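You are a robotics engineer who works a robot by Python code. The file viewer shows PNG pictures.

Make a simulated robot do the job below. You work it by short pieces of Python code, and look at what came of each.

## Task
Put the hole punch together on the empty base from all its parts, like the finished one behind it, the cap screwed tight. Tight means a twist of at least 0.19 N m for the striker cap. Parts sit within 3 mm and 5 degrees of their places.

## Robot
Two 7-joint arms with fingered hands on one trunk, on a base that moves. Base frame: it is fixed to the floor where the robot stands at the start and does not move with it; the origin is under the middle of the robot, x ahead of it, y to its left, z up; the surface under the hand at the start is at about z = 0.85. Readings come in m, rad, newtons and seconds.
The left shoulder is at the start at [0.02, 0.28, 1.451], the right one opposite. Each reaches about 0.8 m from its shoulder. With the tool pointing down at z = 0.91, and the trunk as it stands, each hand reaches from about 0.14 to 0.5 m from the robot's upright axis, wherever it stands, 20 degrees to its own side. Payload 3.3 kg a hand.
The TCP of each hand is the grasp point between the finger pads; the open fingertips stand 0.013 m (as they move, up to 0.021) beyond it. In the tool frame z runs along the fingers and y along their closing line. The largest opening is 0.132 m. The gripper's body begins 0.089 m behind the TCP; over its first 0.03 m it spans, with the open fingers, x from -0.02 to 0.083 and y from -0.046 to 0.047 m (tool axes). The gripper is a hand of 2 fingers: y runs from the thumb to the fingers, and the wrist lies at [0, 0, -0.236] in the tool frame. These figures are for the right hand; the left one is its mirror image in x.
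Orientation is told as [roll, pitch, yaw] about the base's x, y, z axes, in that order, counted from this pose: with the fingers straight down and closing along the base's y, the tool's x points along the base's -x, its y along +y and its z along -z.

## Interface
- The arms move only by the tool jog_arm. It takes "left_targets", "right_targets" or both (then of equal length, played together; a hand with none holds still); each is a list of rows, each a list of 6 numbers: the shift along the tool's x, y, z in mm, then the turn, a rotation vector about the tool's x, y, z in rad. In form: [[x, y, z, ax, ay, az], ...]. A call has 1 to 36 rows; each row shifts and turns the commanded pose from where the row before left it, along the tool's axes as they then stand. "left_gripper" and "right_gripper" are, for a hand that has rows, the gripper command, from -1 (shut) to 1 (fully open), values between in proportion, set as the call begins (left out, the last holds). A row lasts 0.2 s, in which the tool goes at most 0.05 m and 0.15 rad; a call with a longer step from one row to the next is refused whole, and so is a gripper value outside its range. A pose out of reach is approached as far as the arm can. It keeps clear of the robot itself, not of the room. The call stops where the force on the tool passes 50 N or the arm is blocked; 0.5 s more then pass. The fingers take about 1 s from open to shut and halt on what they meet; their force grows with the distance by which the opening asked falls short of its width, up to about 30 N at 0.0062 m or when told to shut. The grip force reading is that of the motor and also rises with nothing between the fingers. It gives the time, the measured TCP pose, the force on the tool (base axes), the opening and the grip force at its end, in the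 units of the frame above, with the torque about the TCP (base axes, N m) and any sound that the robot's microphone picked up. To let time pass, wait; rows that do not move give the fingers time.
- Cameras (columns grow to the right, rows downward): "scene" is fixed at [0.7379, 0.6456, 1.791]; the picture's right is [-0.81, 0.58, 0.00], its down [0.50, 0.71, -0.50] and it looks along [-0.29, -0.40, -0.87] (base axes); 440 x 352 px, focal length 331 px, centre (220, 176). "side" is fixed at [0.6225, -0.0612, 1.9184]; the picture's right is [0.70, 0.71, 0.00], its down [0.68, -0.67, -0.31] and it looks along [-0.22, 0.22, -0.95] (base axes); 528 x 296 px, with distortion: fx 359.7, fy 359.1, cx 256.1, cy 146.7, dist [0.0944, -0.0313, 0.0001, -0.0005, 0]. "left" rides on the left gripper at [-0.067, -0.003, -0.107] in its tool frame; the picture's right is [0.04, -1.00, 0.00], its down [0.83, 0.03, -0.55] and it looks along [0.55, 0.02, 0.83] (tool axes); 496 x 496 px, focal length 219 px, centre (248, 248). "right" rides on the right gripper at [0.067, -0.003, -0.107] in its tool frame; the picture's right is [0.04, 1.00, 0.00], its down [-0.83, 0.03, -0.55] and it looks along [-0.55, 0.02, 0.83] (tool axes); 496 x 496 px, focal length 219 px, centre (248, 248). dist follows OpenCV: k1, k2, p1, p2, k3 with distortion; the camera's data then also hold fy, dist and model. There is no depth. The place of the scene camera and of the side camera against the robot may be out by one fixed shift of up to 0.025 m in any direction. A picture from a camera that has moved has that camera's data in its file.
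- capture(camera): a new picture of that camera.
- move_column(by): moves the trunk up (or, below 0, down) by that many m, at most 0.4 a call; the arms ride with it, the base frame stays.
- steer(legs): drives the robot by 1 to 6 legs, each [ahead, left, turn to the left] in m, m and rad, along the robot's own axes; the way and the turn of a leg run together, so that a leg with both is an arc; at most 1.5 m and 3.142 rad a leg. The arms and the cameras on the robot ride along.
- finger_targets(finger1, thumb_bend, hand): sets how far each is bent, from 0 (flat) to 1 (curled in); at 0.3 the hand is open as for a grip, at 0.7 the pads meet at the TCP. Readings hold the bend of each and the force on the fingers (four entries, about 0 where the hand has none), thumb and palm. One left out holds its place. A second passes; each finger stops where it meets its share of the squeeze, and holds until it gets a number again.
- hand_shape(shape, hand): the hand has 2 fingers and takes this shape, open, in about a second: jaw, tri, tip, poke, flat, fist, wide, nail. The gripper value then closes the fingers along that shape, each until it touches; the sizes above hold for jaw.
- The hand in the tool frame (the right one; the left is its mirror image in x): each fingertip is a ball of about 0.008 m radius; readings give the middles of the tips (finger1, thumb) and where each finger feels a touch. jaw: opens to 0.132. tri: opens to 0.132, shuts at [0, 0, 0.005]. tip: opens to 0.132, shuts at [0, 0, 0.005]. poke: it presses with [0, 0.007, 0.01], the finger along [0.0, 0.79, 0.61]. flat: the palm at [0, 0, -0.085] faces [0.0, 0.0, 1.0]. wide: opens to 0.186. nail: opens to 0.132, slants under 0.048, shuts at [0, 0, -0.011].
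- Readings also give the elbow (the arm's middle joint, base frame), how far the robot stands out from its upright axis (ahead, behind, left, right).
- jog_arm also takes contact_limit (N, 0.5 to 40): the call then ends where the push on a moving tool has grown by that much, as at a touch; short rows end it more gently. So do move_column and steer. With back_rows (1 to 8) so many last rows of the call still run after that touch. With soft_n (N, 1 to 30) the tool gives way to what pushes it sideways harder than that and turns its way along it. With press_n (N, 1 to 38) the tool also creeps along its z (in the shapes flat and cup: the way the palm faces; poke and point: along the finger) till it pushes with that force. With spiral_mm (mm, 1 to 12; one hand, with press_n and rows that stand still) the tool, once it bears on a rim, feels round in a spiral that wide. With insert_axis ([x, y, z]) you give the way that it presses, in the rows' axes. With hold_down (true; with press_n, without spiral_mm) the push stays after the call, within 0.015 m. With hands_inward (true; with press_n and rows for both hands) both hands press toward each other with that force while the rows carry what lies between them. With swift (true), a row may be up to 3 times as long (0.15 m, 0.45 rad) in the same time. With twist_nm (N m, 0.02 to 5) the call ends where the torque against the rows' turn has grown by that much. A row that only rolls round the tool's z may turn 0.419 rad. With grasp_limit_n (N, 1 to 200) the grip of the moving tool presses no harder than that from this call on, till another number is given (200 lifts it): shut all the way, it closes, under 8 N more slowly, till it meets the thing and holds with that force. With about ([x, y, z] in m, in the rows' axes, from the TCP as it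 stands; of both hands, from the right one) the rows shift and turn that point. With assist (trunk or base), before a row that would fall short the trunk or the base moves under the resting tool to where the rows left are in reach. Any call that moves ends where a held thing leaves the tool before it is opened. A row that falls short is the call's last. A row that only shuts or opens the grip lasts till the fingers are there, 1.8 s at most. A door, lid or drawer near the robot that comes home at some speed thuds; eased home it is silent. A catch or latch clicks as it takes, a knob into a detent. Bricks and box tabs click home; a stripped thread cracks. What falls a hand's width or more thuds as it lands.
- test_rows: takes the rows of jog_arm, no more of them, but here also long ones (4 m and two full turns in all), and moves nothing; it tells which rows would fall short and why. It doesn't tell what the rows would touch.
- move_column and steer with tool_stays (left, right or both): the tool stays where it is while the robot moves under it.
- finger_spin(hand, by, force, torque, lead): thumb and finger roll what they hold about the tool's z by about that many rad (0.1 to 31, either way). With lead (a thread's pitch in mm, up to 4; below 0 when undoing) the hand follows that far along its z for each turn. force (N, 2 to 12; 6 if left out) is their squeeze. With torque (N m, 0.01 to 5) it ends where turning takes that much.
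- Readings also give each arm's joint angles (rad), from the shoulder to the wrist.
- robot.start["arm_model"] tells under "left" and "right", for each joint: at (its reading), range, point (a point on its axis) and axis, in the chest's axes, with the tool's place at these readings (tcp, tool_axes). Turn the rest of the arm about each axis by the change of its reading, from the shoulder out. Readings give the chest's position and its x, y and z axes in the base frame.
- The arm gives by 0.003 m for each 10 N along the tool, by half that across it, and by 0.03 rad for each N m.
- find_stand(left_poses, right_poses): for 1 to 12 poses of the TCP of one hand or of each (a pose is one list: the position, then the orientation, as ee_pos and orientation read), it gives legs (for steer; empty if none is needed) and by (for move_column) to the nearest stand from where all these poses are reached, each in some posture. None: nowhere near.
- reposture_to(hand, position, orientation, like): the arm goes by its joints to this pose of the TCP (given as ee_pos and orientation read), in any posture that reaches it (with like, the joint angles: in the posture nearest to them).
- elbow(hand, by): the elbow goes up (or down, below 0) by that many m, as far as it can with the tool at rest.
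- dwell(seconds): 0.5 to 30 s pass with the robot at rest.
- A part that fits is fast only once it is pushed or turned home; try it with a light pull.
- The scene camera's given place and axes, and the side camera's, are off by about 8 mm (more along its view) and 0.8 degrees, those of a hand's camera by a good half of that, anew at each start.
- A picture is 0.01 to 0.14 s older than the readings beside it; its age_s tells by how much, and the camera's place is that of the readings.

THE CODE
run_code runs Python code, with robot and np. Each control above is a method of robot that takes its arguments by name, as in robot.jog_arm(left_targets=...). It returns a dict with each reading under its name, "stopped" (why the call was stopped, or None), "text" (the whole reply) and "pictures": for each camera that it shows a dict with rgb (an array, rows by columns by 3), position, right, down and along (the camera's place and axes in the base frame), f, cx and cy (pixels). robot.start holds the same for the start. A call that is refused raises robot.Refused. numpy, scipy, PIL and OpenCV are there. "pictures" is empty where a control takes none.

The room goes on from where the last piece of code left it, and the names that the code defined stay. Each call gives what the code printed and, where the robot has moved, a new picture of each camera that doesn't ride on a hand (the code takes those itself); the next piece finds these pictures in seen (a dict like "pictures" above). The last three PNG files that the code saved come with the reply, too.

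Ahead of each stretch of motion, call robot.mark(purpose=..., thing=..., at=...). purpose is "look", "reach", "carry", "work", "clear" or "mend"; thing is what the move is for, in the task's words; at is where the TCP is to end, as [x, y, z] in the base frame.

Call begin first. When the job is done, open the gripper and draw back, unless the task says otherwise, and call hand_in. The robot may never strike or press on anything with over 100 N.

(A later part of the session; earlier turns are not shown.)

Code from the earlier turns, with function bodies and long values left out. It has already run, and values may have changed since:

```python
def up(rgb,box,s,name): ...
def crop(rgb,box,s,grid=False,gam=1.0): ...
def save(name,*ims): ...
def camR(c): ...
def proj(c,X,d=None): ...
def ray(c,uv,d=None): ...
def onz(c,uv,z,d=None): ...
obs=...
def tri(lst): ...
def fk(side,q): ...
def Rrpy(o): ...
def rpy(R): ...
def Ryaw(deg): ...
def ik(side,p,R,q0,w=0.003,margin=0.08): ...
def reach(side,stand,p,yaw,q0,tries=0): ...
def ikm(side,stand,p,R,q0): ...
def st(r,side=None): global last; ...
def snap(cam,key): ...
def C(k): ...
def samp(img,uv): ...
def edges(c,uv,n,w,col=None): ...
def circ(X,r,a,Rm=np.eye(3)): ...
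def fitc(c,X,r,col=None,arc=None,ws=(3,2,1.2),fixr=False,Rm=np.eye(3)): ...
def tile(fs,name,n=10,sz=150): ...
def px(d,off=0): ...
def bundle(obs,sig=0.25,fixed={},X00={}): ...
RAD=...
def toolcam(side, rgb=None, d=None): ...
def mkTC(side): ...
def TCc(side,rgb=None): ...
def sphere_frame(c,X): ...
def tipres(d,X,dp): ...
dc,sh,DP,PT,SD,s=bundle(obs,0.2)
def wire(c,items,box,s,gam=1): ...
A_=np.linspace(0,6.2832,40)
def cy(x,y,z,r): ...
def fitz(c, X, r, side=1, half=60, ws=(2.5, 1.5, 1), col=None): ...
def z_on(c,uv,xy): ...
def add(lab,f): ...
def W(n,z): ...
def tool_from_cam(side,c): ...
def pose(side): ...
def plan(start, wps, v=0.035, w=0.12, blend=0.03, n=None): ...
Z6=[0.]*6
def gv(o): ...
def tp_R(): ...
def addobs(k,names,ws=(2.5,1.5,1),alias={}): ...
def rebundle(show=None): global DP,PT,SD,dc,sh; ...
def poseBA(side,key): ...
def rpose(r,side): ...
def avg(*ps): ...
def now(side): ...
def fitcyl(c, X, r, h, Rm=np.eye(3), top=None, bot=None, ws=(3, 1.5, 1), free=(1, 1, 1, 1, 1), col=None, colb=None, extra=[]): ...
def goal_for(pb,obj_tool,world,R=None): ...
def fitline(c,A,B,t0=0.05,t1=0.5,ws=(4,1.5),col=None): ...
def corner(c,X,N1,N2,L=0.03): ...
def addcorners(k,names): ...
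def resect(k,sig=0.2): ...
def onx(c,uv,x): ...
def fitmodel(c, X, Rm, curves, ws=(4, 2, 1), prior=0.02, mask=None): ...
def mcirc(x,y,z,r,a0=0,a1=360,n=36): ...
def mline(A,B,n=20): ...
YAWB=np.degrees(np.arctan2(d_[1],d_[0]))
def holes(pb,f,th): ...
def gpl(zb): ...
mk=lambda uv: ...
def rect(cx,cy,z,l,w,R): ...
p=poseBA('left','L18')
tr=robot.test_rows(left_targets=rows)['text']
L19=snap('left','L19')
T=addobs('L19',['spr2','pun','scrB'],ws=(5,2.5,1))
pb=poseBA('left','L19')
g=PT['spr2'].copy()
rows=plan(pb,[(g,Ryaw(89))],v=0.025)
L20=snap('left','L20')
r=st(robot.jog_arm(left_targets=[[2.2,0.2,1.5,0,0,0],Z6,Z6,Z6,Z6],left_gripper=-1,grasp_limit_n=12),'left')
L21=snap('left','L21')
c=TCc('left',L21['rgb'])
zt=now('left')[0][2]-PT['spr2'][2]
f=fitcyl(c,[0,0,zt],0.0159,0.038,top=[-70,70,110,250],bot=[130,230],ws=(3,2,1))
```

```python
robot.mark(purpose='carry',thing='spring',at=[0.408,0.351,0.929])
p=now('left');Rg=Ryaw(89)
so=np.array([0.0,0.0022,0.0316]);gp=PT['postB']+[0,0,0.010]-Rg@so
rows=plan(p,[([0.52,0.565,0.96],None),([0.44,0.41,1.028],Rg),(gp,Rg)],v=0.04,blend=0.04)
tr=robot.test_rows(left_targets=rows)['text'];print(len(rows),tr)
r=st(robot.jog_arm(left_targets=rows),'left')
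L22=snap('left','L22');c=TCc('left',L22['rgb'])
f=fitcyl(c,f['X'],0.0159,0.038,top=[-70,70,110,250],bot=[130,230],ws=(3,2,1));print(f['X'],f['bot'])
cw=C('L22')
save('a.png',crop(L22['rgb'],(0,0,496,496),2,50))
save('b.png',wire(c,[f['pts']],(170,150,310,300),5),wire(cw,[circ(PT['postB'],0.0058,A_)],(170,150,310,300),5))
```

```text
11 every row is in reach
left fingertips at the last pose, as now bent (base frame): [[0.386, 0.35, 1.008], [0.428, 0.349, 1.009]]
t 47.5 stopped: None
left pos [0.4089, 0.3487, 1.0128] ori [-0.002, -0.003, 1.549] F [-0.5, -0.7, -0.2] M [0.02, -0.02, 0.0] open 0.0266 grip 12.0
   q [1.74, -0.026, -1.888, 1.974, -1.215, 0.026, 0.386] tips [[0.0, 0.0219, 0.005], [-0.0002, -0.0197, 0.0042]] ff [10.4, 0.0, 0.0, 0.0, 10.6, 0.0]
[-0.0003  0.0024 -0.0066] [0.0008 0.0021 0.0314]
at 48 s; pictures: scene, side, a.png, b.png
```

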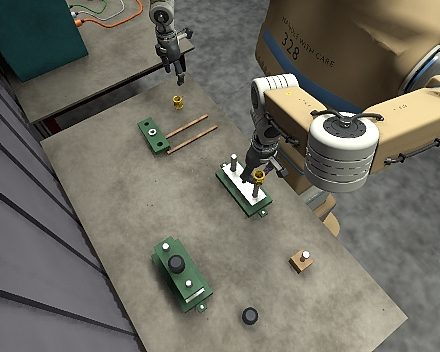

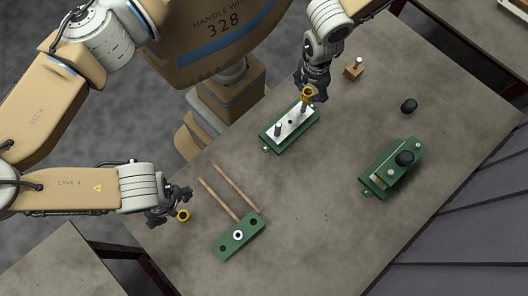

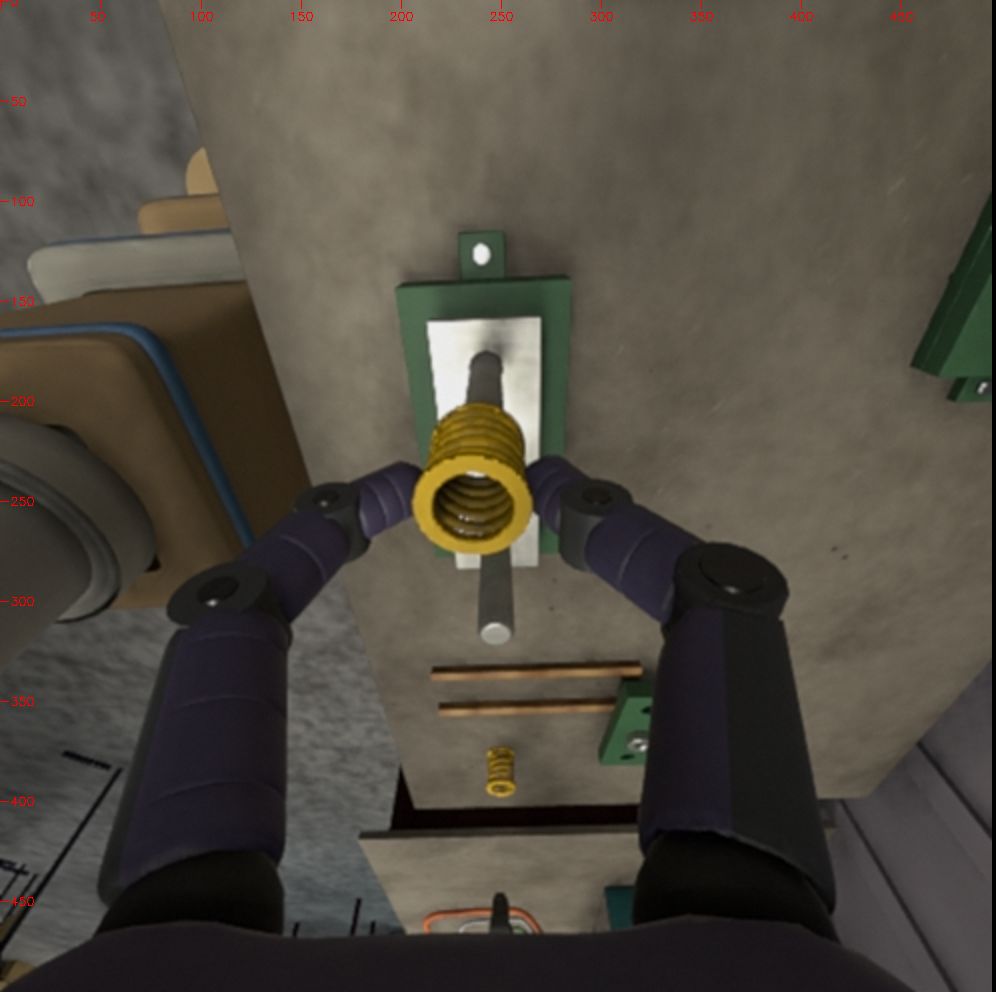

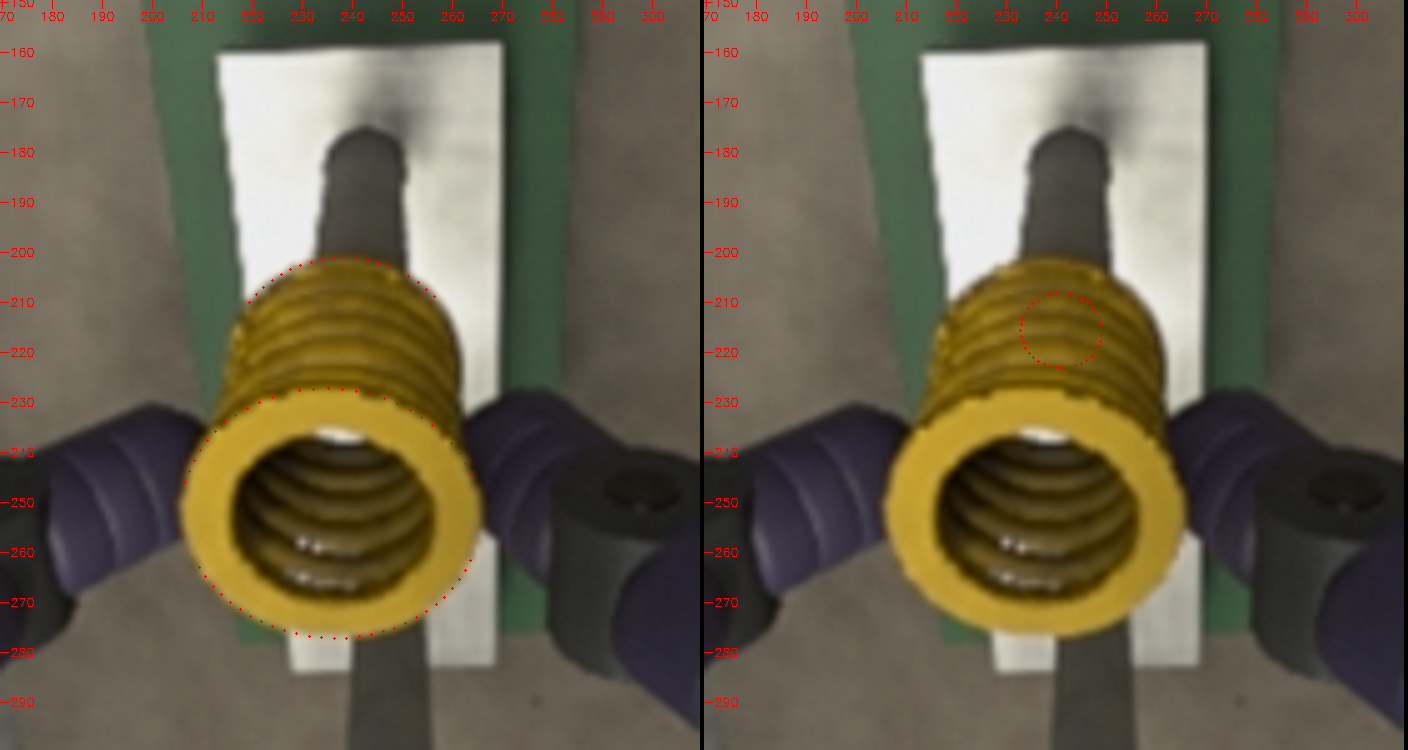

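```python
addcorners('L22',['bFB','bNB']);T=addobs('L22',['postA','scrB'],ws=(3,2,1));resect('L22')
pb=poseBA('left','L22');so=np.array([0.0,0.0022,0.0315]);print('post in tool',pb[1].T@(PT['postB']-pb[0]))
Rg=pb[1]
def gsp(post,z,Rg,so): return np.array([*PT[post][:2],z])-Rg@so
rows=plan(pb,[(gsp('postB',0.976,Rg,so),Rg)],n=1)+plan((gsp('postB',0.976,Rg,so),Rg),[(gsp('postB',0.901,Rg,so),Rg)],v=0.016)
r=st(robot.jog_arm(left_targets=rows),'left')
L23=snap('left','L23');c=TCc('left',L23['rgb'])
addcorners('L23',['bFB','bNB']);T=addobs('L23',['scrB'],ws=(3,2,1));resect('L23')
f=fitcyl(c,f['X'],0.0159,0.038,top=[-70,70,110,250],bot=[130,230],ws=(3,2,1));print(f['X'],f['bot'])
pb=poseBA('left','L23');print(pb[0],'post foot in tool',pb[1].T@(np.array([*PT['postB'][:2],0.8965])-pb[0]))
save('a.png',crop(L23['rgb'],(0,0,496,496),2,50))
```

```text
L22 bFB [287.0357 139.529 ] [ 0.8449 -0.3901]
L22 bNB [197.3109 143.9333] [ 0.4258 -0.0014]
L22 postA [-0.1105  1.7841  0.    ] 14.7
L22 scrB [-0.4477  0.2443  0.    ] 8.9
L22 [ 0.0001  0.0007 -0.001  -0.0003 -0.0003 -0.0004] 1.6511963261190206
post in tool [-0.0007  0.0007  0.0417]
t 49.6 stopped: None
left pos [0.4072, 0.3511, 0.9328] ori [-0.002, -0.003, 1.546] F [-0.6, 0.4, 0.0] M [0.02, -0.04, 0.02] open 0.0265 grip 11.7
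   q [1.545, -0.058, -2.039, 1.82, -1.126, -0.143, 0.26] tips [[0.0, 0.0219, 0.005], [-0.0002, -0.0197, 0.0042]] ff [10.5, 0.0, 0.0, 0.1, 10.5, 0.0]
L23 bFB [302.777  158.2271] [-0.8169  1.9701]
L23 bNB [176.2081 163.8211] [-0.5892  1.7834]
L23 scrB [-1.08   -0.8896  0.    ] 8.7
L23 [ 0.0005 -0.0011 -0.0002  0.0002  0.0002  0.    ] 1.157039400458682
[-0.0002  0.0024 -0.0062] [0.0009 0.0022 0.0318]
[0.4088 0.3521 0.9318] post foot in tool [0.0013 0.0008 0.0353]
at 50 s; pictures: scene, side, a.png
```

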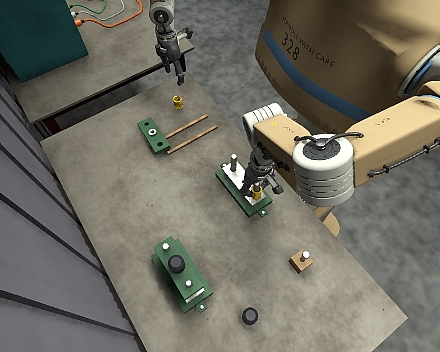

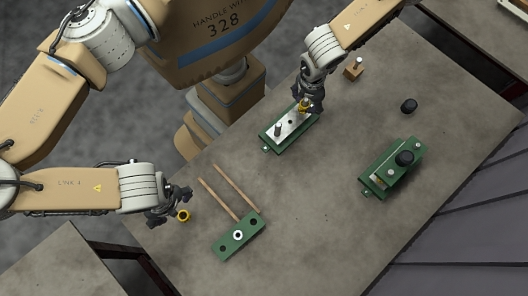

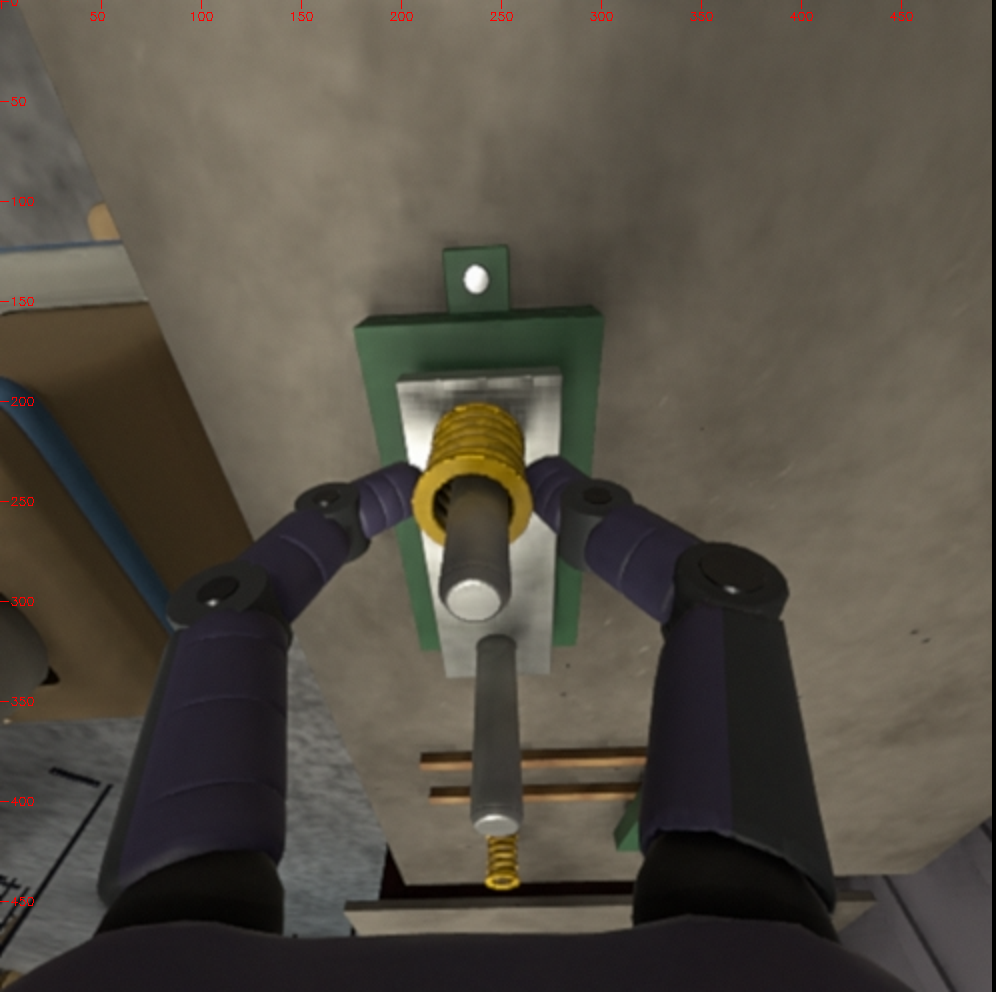

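```python
r=st(robot.jog_arm(left_targets=[[0.8,-0.7,2.0,0,0,0],[0,0,1.5,0,0,0],[0,0,1.2,0,0,0]],contact_limit=3),'left')
robot.mark(purpose='clear',thing='spring',at=[0.408,0.351,1.0])
p=now('left')
rows=[Z6,Z6,Z6]+plan(p,[(p[0]+[0,0,0.072],None)],v=0.03)
r=st(robot.jog_arm(left_targets=rows,left_gripper=gv(0.05)),'left')
L24=snap('left','L24')
save('a.png',crop(L24['rgb'],(150,110,350,340),4,20))
```

```text
t 50.5 stopped: None
left pos [0.4112, 0.3486, 0.9281] ori [-0.002, -0.001, 1.546] F [-0.2, 0.0, 2.2] M [0.0, 0.03, 0.0] open 0.0265 grip 11.7
   q [1.534, -0.063, -2.046, 1.798, -1.117, -0.145, 0.244] tips [[0.0, 0.0219, 0.005], [-0.0002, -0.0197, 0.0042]] ff [10.5, 0.0, 0.1, 0.0, 11.2, 0.0]
t 53.2 stopped: None
left pos [0.4103, 0.3479, 1.0012] ori [-0.003, -0.001, 1.546] F [-0.1, 0.7, 0.1] M [0.0, 0.0, 0.05] open 0.05 grip 0.1
   q [1.71, -0.031, -1.915, 1.95, -1.199, -0.003, 0.365] tips [[-0.0004, 0.0323, 0.0049], [0.001, -0.0346, 0.0054]] ff [0.0, 0.0, 0.1, 0.0, 0.0, 0.1]
at 53 s; pictures: scene, side, a.png
```

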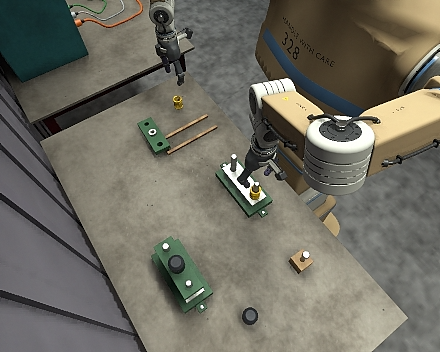

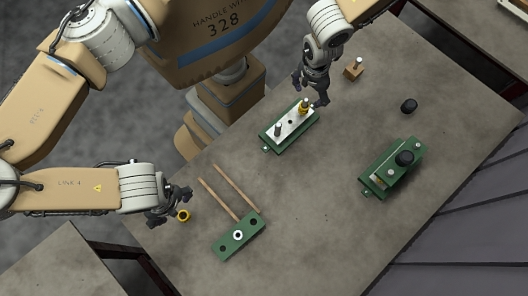

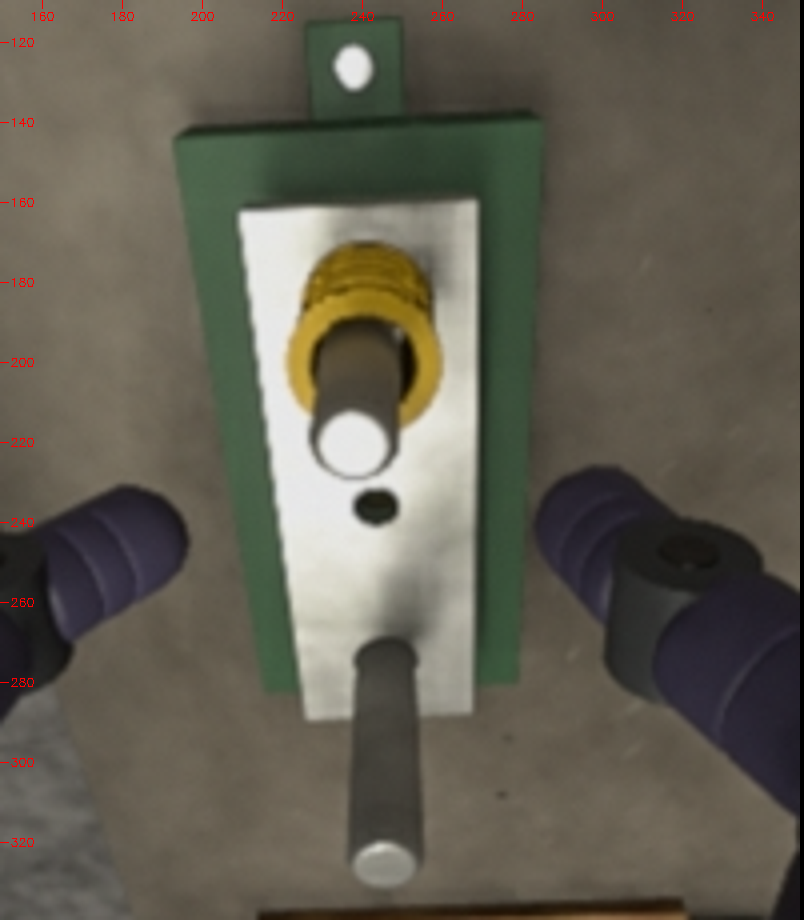

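```python
addcorners('L24',['bFB','bNB']);T=addobs('L24',['postA','postB','scrB'],ws=(3,2,1));resect('L24')
c=C('L24');Rw0=Ryaw(YAWB)
f=fitcyl(c,[*PT['postB'][:2],0.9345],0.0159,0.038,Rm=Rw0,top=[50,310],bot=[130,230],free=(1,1,0,0,0),ws=(3,2,1));print((f['X']-PT['postB'])*1000)
f2=fitcyl(c,[*PT['postB'][:2],0.9345],0.0159,0.038,Rm=Rw0,top=[50,310],bot=[130,230],free=(1,1,1,0,0),ws=(3,2,1));print(f2['X'],(f2['X']-PT['postB'])*1000)
save('a.png',wire(c,[f['pts']],(200,150,280,240),10))
```

```text
L24 bFB [287.2342 139.9492] [0.9879 0.0548]
L24 bNB [192.6697 144.5238] [-0.0378  0.2712]
L24 postA [-0.3979  0.7499  0.    ] 15.1
L24 postB [-0.1472  0.4429  0.    ] 11.5
L24 scrB [-0.648   0.0232  0.    ] 8.9
L24 [ 0.0002  0.0004 -0.0005  0.0005  0.0001 -0.0003] 1.849205527606591
[  1.1854  -0.463  -36.0447]
[0.4091 0.3501 0.9338] [  1.1382  -0.6693 -36.7947]
at 53 s; pictures: a.png
```

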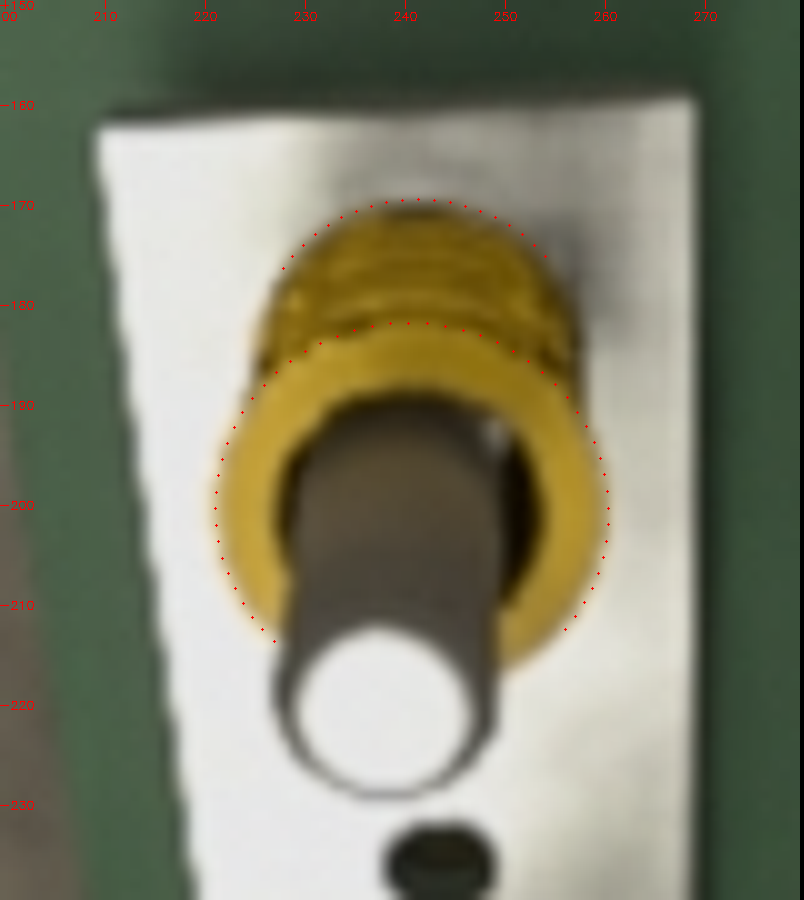

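```python
f1=fitc(C('R3'),[0.3905,-0.116,0.888],0.016);print(f1['X'],f1['r'])
robot.mark(purpose='reach',thing='spring',at=[0.3905,-0.116,0.883])
pl=poseBA('left','L24');pr=avg(poseBA('right','R3'),now('right'));print(pr[0],poseBA('right','R3')[0])
rl=plan(pl,[([0.4223,0.5757,0.995],Ryaw(89))],v=0.04)
rr=plan(pr,[([f1['X'][0],f1['X'][1],0.8828],pr[1])],n=len(rl))
print(len(rl),robot.test_rows(left_targets=rl,right_targets=rr)['text'])
r=st(robot.jog_arm(left_targets=rl,right_targets=rr,left_gripper=gv(0.036)))
L25=snap('left','L25');R4=snap('right','R4');c=TCc('right',R4['rgb'])
zt=now('right')[0][2]-0.888
f=fitcyl(c,[0,0,zt],0.0159,0.038,top=[0,355],free=(1,1,1,0,0),ws=(5,2.5,1));print(zt,f['X'])
save('a.png',crop(L25['rgb'],(0,0,496,496),2,50),crop(R4['rgb'],(0,0,496,496),2,50))
save('b.png',wire(c,[f['pts']],(170,150,310,300),5))
```

```text
[ 0.3897 -0.1159  0.888 ] 0.01572527952027831
[ 0.39   -0.116   0.9991] [ 0.3897 -0.1162  0.9993]
8 every row is in reach
left fingertips at the last pose, as now bent (base frame): [[0.388, 0.577, 0.991], [0.455, 0.576, 0.991]]
right fingertips at the last pose, as now bent (base frame): [[0.389, -0.081, 0.878], [0.389, -0.152, 0.878]]
t 55.4 stopped: None
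left pos [0.4215, 0.5777, 0.9942] ori [-0.003, 0.0, 1.553] F [0.4, -1.0, -0.2] M [0.01, 0.02, 0.01] open 0.0361 grip 0.1
   q [1.801, 0.785, -2.117, 2.279, -1.173, -0.124, -0.161] tips [[0.0, 0.0257, 0.0056], [-0.0005, -0.0263, 0.0049]] ff [0.0, 0.1, 0.0, 0.1, 0.0, 0.1]
right pos [0.3887, -0.116, 0.8836] ori [0.001, 0.004, 0.0] F [-0.1, 0.8, -0.2] M [0.01, -0.02, 0.0] open 0.0536 grip 0.0
   q [1.452, 1.147, -2.182, 2.004, -0.913, -0.33, 0.761] tips [[-0.0006, 0.0354, 0.0052], [0.0001, -0.0356, 0.0054]] ff [0.0, 0.0, 0.0, 0.0, 0.0, 0.0]
-0.003980555851844425 [-0.0008  0.0001 -0.0032]
at 55 s; pictures: scene, side, a.png, b.png
```

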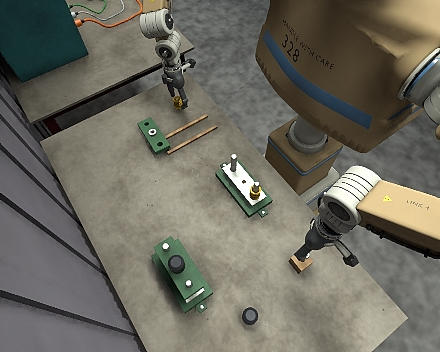

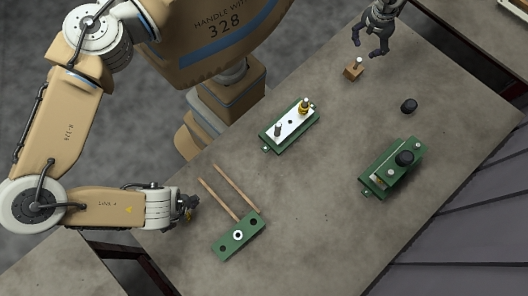

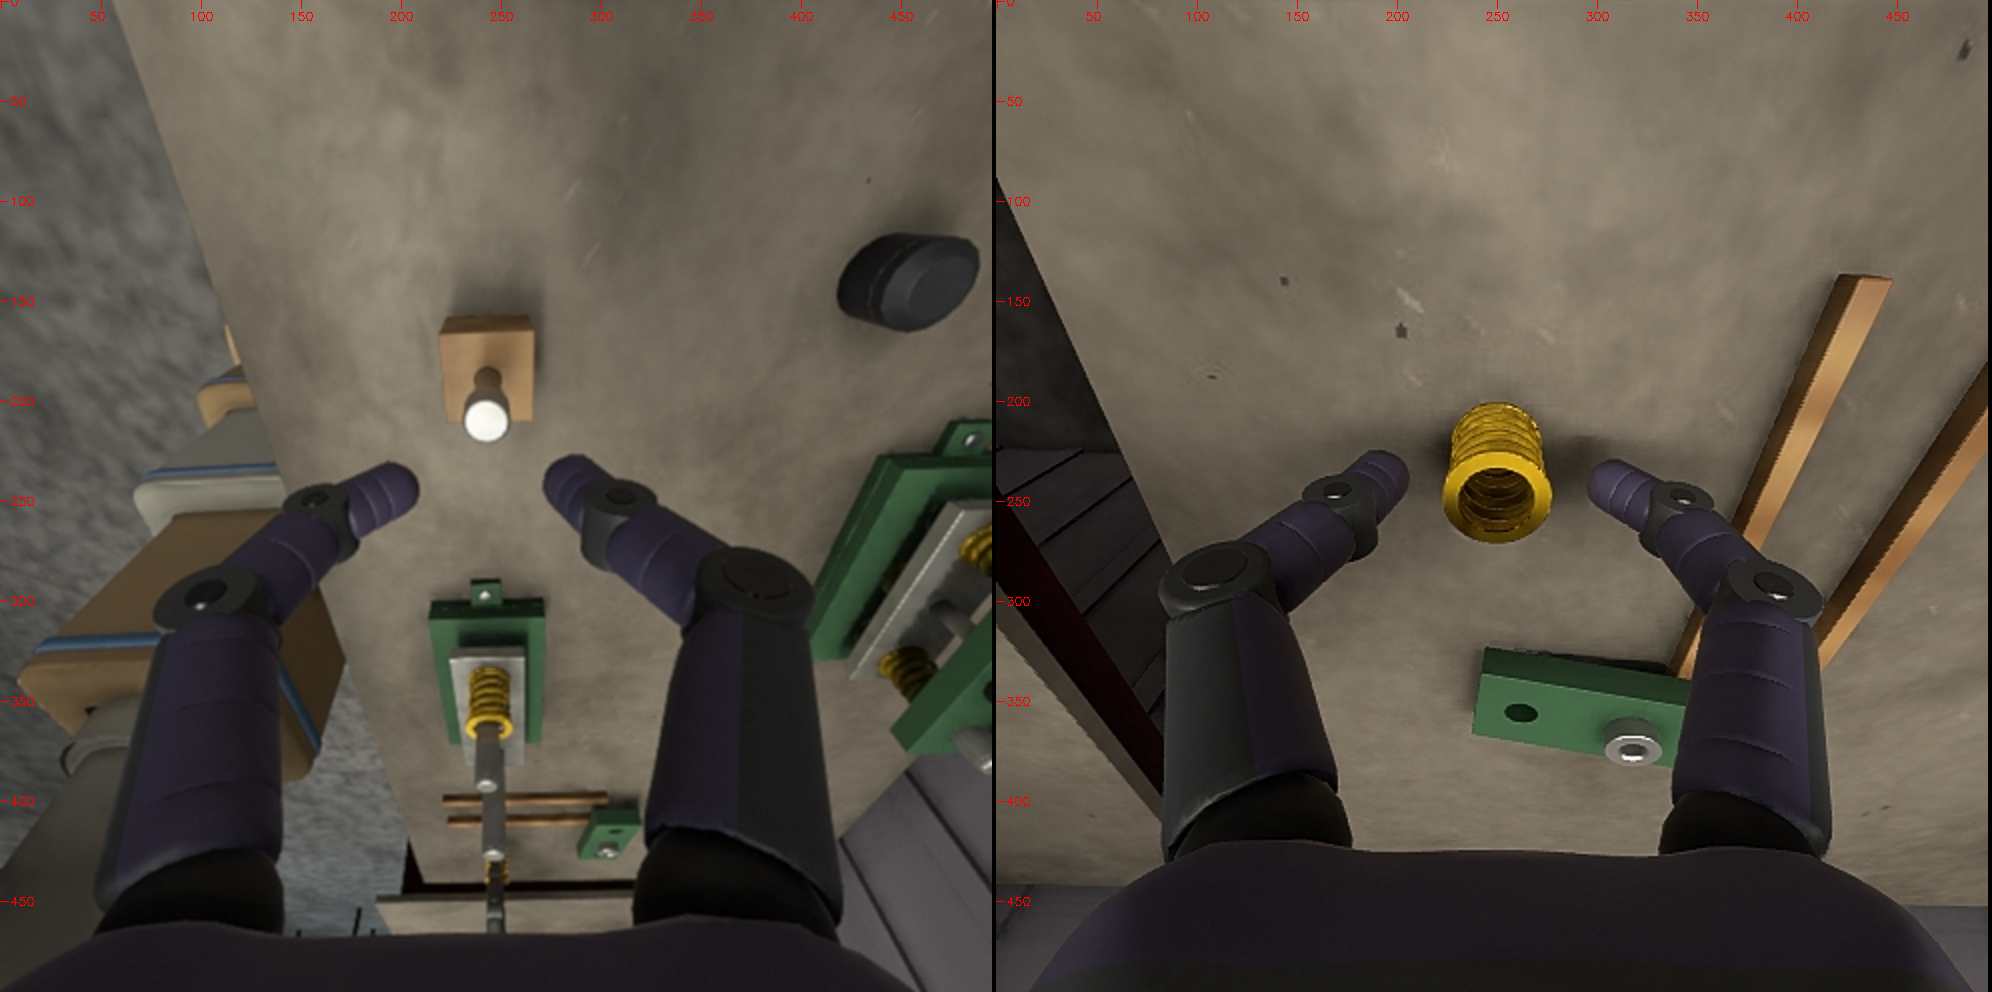

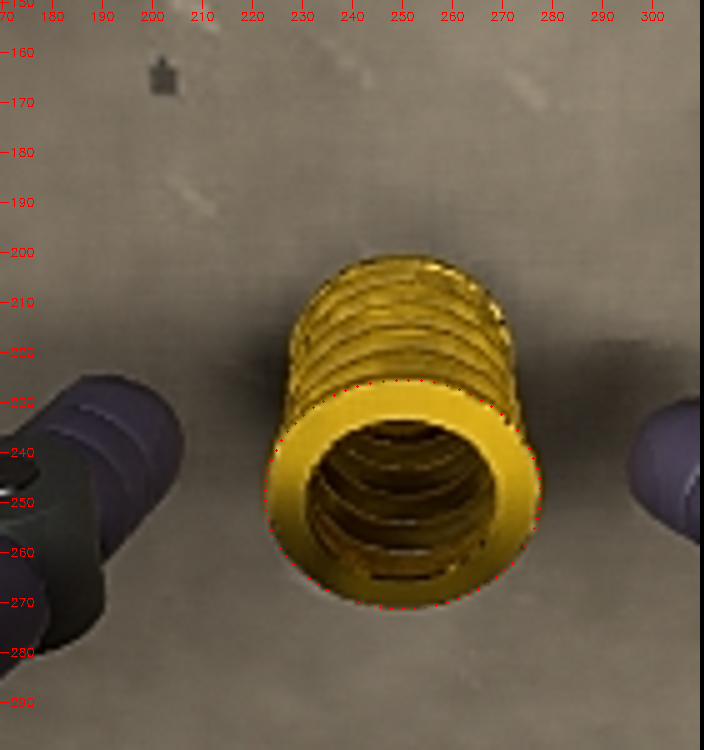

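```python
r=st(robot.jog_arm(right_targets=[[-0.4,-0.5,1.5,0,0,0],Z6,Z6,Z6,Z6],right_gripper=-1,grasp_limit_n=12),'right');print(r.get('right_touch'))
R5=snap('right','R5');c=TCc('right',R5['rgb'])
zt=now('right')[0][2]-0.888
f=fitcyl(c,[0,0,zt],0.0159,0.038,top=[-70,70,110,250],bot=[-50,50],ws=(3,2,1));print(zt,f['X'],f['bot'])
assert min(r['right_finger forces'][0],r['right_finger forces'][4])>6
robot.mark(purpose='carry',thing='spring',at=[0.406,0.241,0.929])
p=now('right');Rg=Ryaw(0)
so=np.array([(f['X'][0]+f['bot'][0])/2,(f['X'][1]+f['bot'][1])/2,f['bot'][2]]);gp=PT['postA']+[0,0,0.010]-Rg@so
rows=plan(p,[([0.391,-0.10,0.95],None),([0.402,0.16,1.028],Rg),(gp,Rg)],v=0.04,blend=0.04)
tr=robot.test_rows(right_targets=rows)['text'];print(len(rows),tr)
assert tr.startswith('every')
r=st(robot.jog_arm(right_targets=rows),'right')
R6=snap('right','R6');c=TCc('right',R6['rgb'])
f=fitcyl(c,f['X'],0.0159,0.038,top=[-70,70,110,250],bot=[-50,50],ws=(3,2,1));print(f['X'],f['bot'])
save('a.png',crop(R6['rgb'],(0,0,496,496),2,50))
```

```text
t 57.4 stopped: None
right pos [0.3902, -0.1166, 0.8825] ori [0.001, 0.004, 0.0] F [-0.4, 0.3, -0.2] M [0.02, 0.0, -0.01] open 0.0263 grip 11.8
   q [1.443, 1.143, -2.182, 1.991, -0.902, -0.328, 0.75] tips [[0.0002, 0.0216, 0.0048], [-0.0001, -0.0183, 0.0033]] ff [10.9, 0.0, 0.0, 0.0, 10.7, 0.0]
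[[-0.0007, 0.0172, 0.005], [0.0003, -0.0133, 0.0046]]
-0.0065566803474419455 [-0.0014  0.0024 -0.0044] [-0.0024  0.0025  0.0336]
13 every row is in reach
right fingertips at the last pose, as now bent (base frame): [[0.403, 0.261, 1.009], [0.403, 0.22, 1.01]]
t 61.2 stopped: None
right pos [0.4047, 0.24, 1.0144] ori [-0.001, 0.0, 0.0] F [0.9, -0.3, 0.2] M [-0.04, 0.03, -0.01] open 0.0263 grip 11.6
   q [1.735, -0.066, -1.857, 1.946, -1.237, 0.04, 1.997] tips [[0.0002, 0.0216, 0.0048], [-0.0001, -0.0183, 0.0033]] ff [10.7, 0.0, 0.0, 0.1, 10.5, 0.1]
[-0.0018  0.0026 -0.0043] [-0.0023  0.0025  0.0337]
at 61 s; pictures: scene, side, a.png
```

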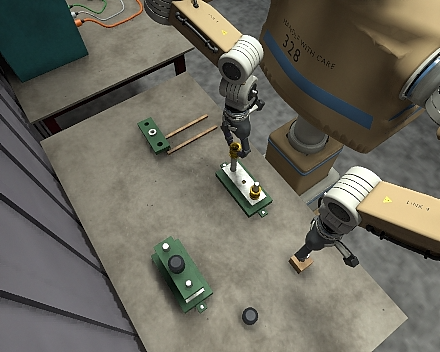

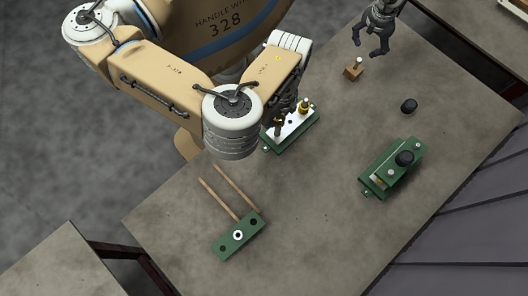

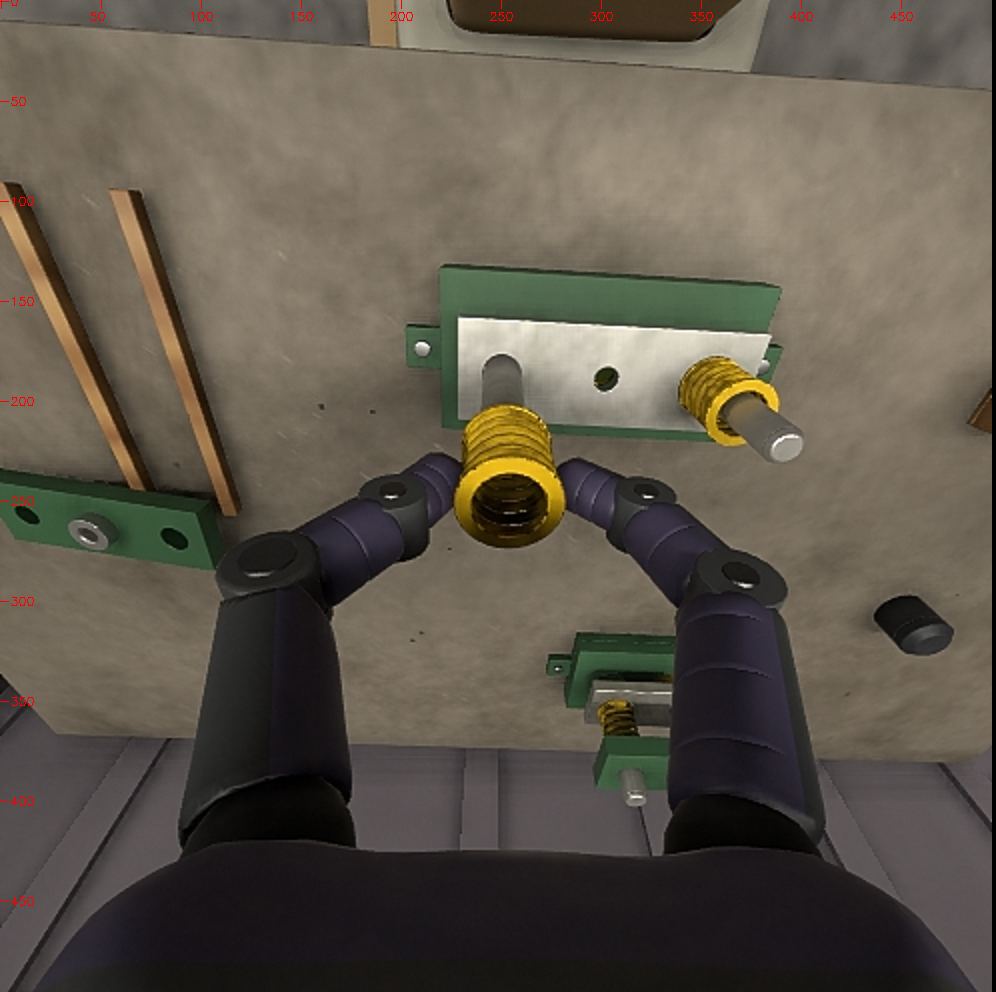

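```python
PT['bNA']=PT['bNB']+PT['bFA']-PT['bFB'];PT['bNA'][2]=0.8705
PT['sM']=np.array([0.4073,0.2959,0.8965]);RAD['sM']=0.0063
T=addobs('R6',['postB','scrA','tpM','tpA','sM'],ws=(3,2,1))+addobs('R4',['tpB','tpM'],ws=(3,2,1))+addobs('L24',['sM'])+addobs('L18',['sM'])
PT['spr1']=np.array([0.3897,-0.1159,0.888]);T+=addobs('R4',['spr1'],ws=(4,2,1))+addobs('L25',['pun'],ws=(3,2,1))
addcorners('R6',['bNB'])
for k in ['L9','L10','L16','L17','L22','L23']: obs.pop(k,None)
tile(T,'a.png',n=6,sz=200)
rebundle(['postA','postB','sM','spr1','tpA','tpM','tpB','pun']);print(DP['R6'],DP['R4'])
pb=poseBA('right','R6');print(pb[0],'post in tool',pb[1].T@(PT['postA']-pb[0]))
c=TCc('right',R6['rgb']);f=fitcyl(c,f['X'],0.0159,0.038,top=[-70,70,110,250],bot=[-50,50],ws=(3,2,1));print(f['X'],f['bot'])
print(poseBA('right','R4')[0])
```

```text
R6 postB [ 0.8321 -0.59    0.    ] 11.8
R6 scrA [ 0.8145 -0.1482  0.    ] 8.4
R6 tpM [ 0.308  -0.1575 -0.0142] 27.0
R6 tpA [ 0.3997 -0.0313 -0.    ] 19.5
R6 sM [ 0.8742 -0.3819  0.    ] 12.9
R4 tpB [ 3.6798 -0.1901  0.01  ] 16.8
R4 tpM [3.7892 0.8428 0.1207] 27.3
L24 sM [-0.0614 -0.546   0.    ] 12.0
L18 sM [-0.0385 -0.4259  0.    ] 12.4
R4 spr1 [ 0.0497 -0.3142  0.    ] 31.7
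L25 pun [ 1.2337 -0.1421  0.    ] 16.5
R6 bNB [392.1185 142.8252] [-0.3058  0.5306]
L [ 0.0045 -0.0042  0.0038  0.0043  0.004   0.0003] R [ 0.0002 -0.0019 -0.0037  0.0034 -0.0068  0.0026] rms 0.7374571883486722 tips [ 0.4 -0.7  0.8 -0.5 -1.4  0.  -0.5  0.7]
postA [0.4059 0.241  0.971 ] [0.0004 0.0004 0.0007]
postB [0.4079 0.3508 0.9706] [0.0003 0.0003 0.0007]
sM [0.4072 0.2957 0.8973] [0.0004 0.0004 0.0008]
spr1 [ 0.3904 -0.1155  0.8855] [0.0007 0.0005 0.0013]
tpA [0.54   0.0121 0.8785] [0.0006 0.0006 0.001 ]
tpM [ 0.5357 -0.0437  0.8826] [0.0006 0.0005 0.0009]
tpB [ 0.5315 -0.0974  0.8672] [0.0007 0.0005 0.0009]
pun [0.4222 0.5755 0.9389] [0.0004 0.0003 0.0007]
[ 0.0002 -0.0003 -0.0002 -0.0003 -0.0005 -0.0005] [ 0.0001 -0.0003  0.0004  0.0017  0.0001 -0.0003]
[0.4047 0.2393 1.014 ] post in tool [-0.0012  0.0017  0.0429]
[-0.0012  0.0032 -0.0045] [-0.0018  0.003   0.0335]
[ 0.389  -0.1163  0.8838]
at 61 s; pictures: a.png
```

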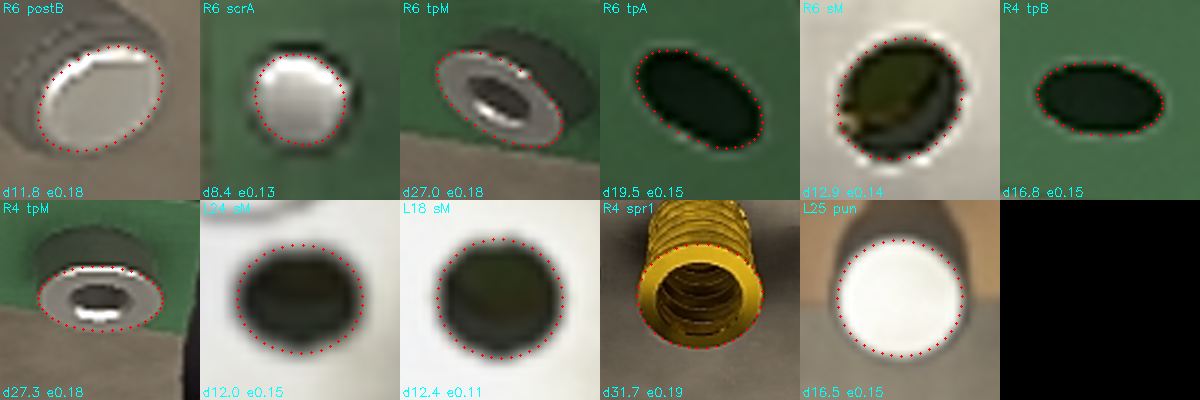

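```python
so=np.array([-0.0013,0.003,0.033]);Rg=pb[1]
rows=plan(pb,[(gsp('postA',0.976,Rg,so),Rg)],n=1)+plan((gsp('postA',0.976,Rg,so),Rg),[(gsp('postA',0.901,Rg,so),Rg)],v=0.016)
r=st(robot.jog_arm(right_targets=rows),'right')
R7=snap('right','R7');c=TCc('right',R7['rgb'])
T=addobs('R7',['postA','scrA','sM','postB'],ws=(5,2.5,1));resect('R7')
f=fitcyl(c,f['X'],0.0159,0.038,top=[-100,100],bot=[-50,50],ws=(3,2,1),free=(1,1,0,1,1));print(f['X'],f['bot'])
pb=poseBA('right','R7');print(pb[0],'post foot in tool',pb[1].T@(np.array([*PT['postA'][:2],0.8965])-pb[0]))
save('a.png',crop(R7['rgb'],(0,0,496,496),2,50));tile(T,'b.png',n=4,sz=200)
```

```text
t 63.1 stopped: None
right pos [0.405, 0.2371, 0.934] ori [-0.001, 0.002, 0.0] F [1.1, 1.8, 0.7] M [0.05, -0.04, 0.0] open 0.0262 grip 11.8
   q [1.518, -0.103, -2.035, 1.775, -1.133, -0.148, 1.861] tips [[0.0002, 0.0216, 0.0048], [-0.0001, -0.0183, 0.0033]] ff [11.7, 0.1, 0.1, 0.1, 10.1, 0.1]
R7 postA [-1.8206  0.0773  0.    ] 15.2
R7 scrA [-1.2024  0.2086  0.    ] 8.6
R7 sM [-1.3568 -0.1219  0.    ] 12.8
R7 postB [-1.6249 -0.4273  0.    ] 12.7
R7 [-0.0001  0.0013  0.0003  0.0007 -0.0003 -0.    ] 0.7232333799063626
[-0.001   0.0034 -0.0045] [-0.0016  0.0032  0.0335]
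[0.405  0.2371 0.9337] post foot in tool [-0.0009  0.004   0.0372]
at 63 s; pictures: scene, side, a.png, b.png
```

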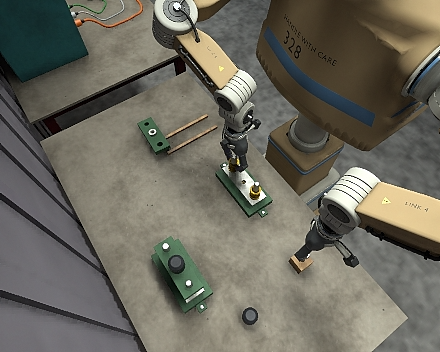

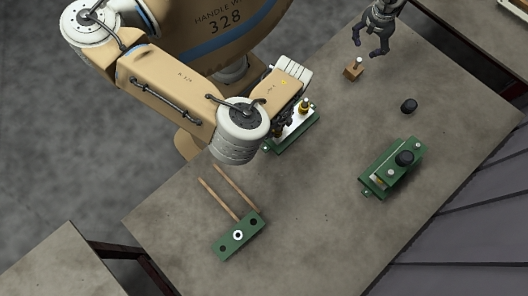

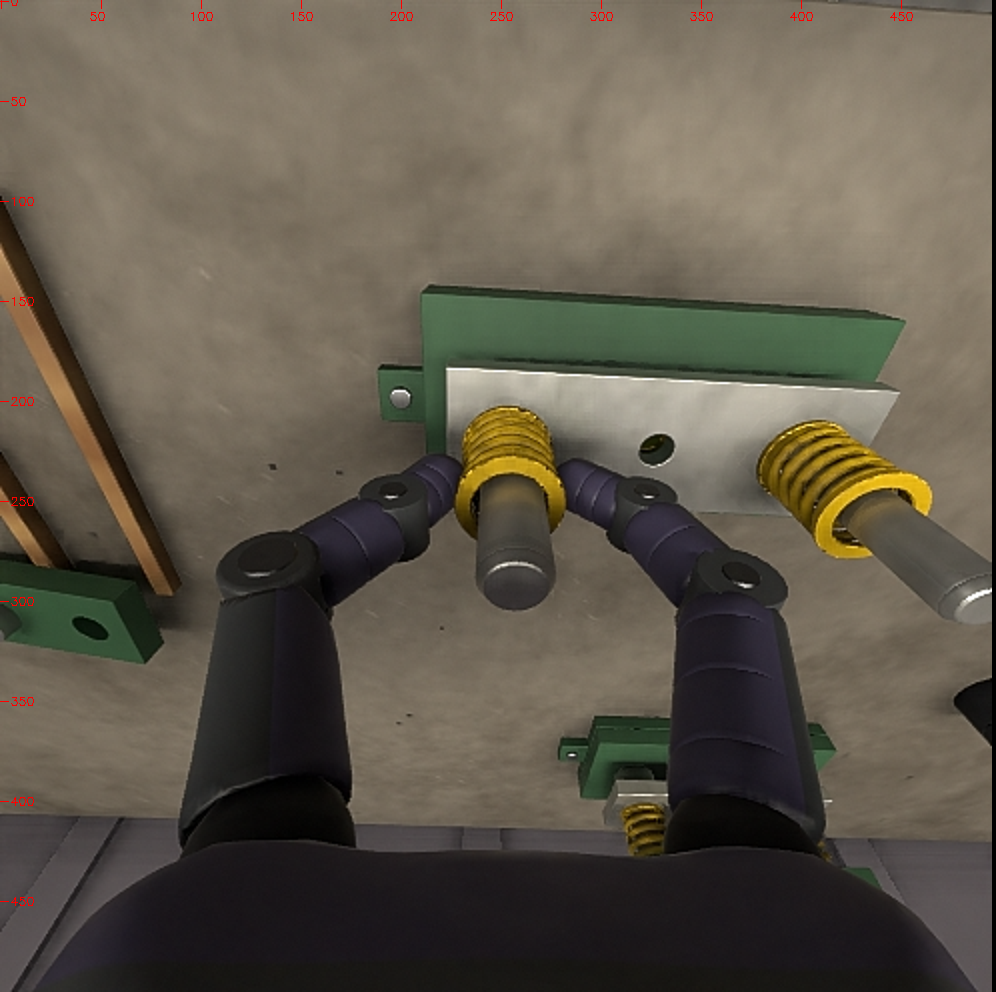

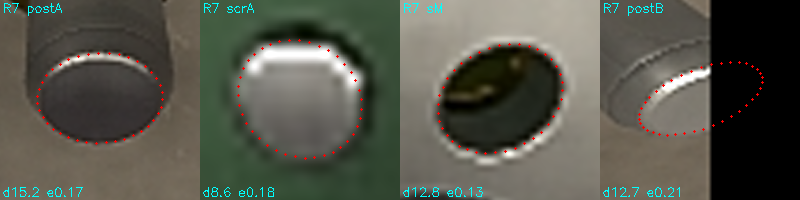

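```python
r=st(robot.jog_arm(right_targets=[[0.0,0.9,2.0,0,0,0],[0,0,1.6,0,0,0],[0,0,1.2,0,0,0]],contact_limit=3),'right')
robot.mark(purpose='clear',thing='spring',at=[0.406,0.238,1.0])
p=now('right')
rows=[Z6,Z6,Z6]+plan(p,[(p[0]+[0,0,0.072],None)],v=0.03)
r=st(robot.jog_arm(right_targets=rows,right_gripper=gv(0.07)),'right')
R8=snap('right','R8')
T=addobs('R8',['postA','postB','scrA','sM','tpM','tpA'],ws=(4,2,1));resect('R8');c=C('R8')
for n in ['postA','postB']:
    f=fitcyl(c,[*PT[n][:2],0.9345],0.0159,0.038,Rm=Ryaw(0),top=[-130,130] if n=='postA' else [-170,70],bot=None,free=(1,1,0,0,0),ws=(3,2,1));print(n,(f['X']-PT[n])*1000);T.append((n,dict(X=f['X'],r=.0159,Rm=np.eye(3),c=c,uv=proj(c,f['X']),rms=f['rms'])))
tile(T,'b.png',n=8,sz=200)
save('a.png',crop(R8['rgb'],(180,100,430,280),5,20))
```

```text
t 64.1 stopped: None
right pos [0.4032, 0.2384, 0.9292] ori [-0.001, 0.0, 0.0] F [1.8, 0.4, 0.7] M [0.03, -0.02, 0.01] open 0.0262 grip 12.0
   q [1.506, -0.108, -2.042, 1.765, -1.127, -0.157, 1.855] tips [[0.0002, 0.0216, 0.0048], [-0.0001, -0.0183, 0.0033]] ff [11.3, 0.0, 0.0, 0.0, 10.7, 0.1]
t 66.9 stopped: None
right pos [0.4038, 0.2387, 1.0029] ori [0.001, 0.0, 0.0] F [-0.5, -0.2, 0.3] M [-0.01, 0.03, 0.03] open 0.0695 grip 0.1
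   q [1.665, -0.072, -1.883, 1.913, -1.241, -0.024, 1.967] tips [[0.0005, 0.0429, 0.0048], [0.0001, -0.0435, 0.0054]] ff [0.0, 0.0, 0.0, 0.1, 0.1, 0.0]
R8 postA [-2.1314 -0.4347  0.    ] 14.6
R8 postB [-1.7262 -0.4342  0.    ] 11.8
R8 scrA [-1.8956 -0.6998  0.    ] 8.5
R8 sM [-1.8455 -0.4755  0.    ] 12.8
R8 tpM [-1.4139 -1.6431 -0.1807] 27.2
R8 tpA [-1.5255 -1.519  -0.1688] 19.3
R8 [ 0.0002  0.0015  0.0012  0.      0.0016 -0.0001] 0.8790435413973019
postA [ -0.5383  -0.1897 -36.5121]
postB [  1.1843  -0.1942 -36.1093]
at 67 s; pictures: scene, side, b.png, a.png
```

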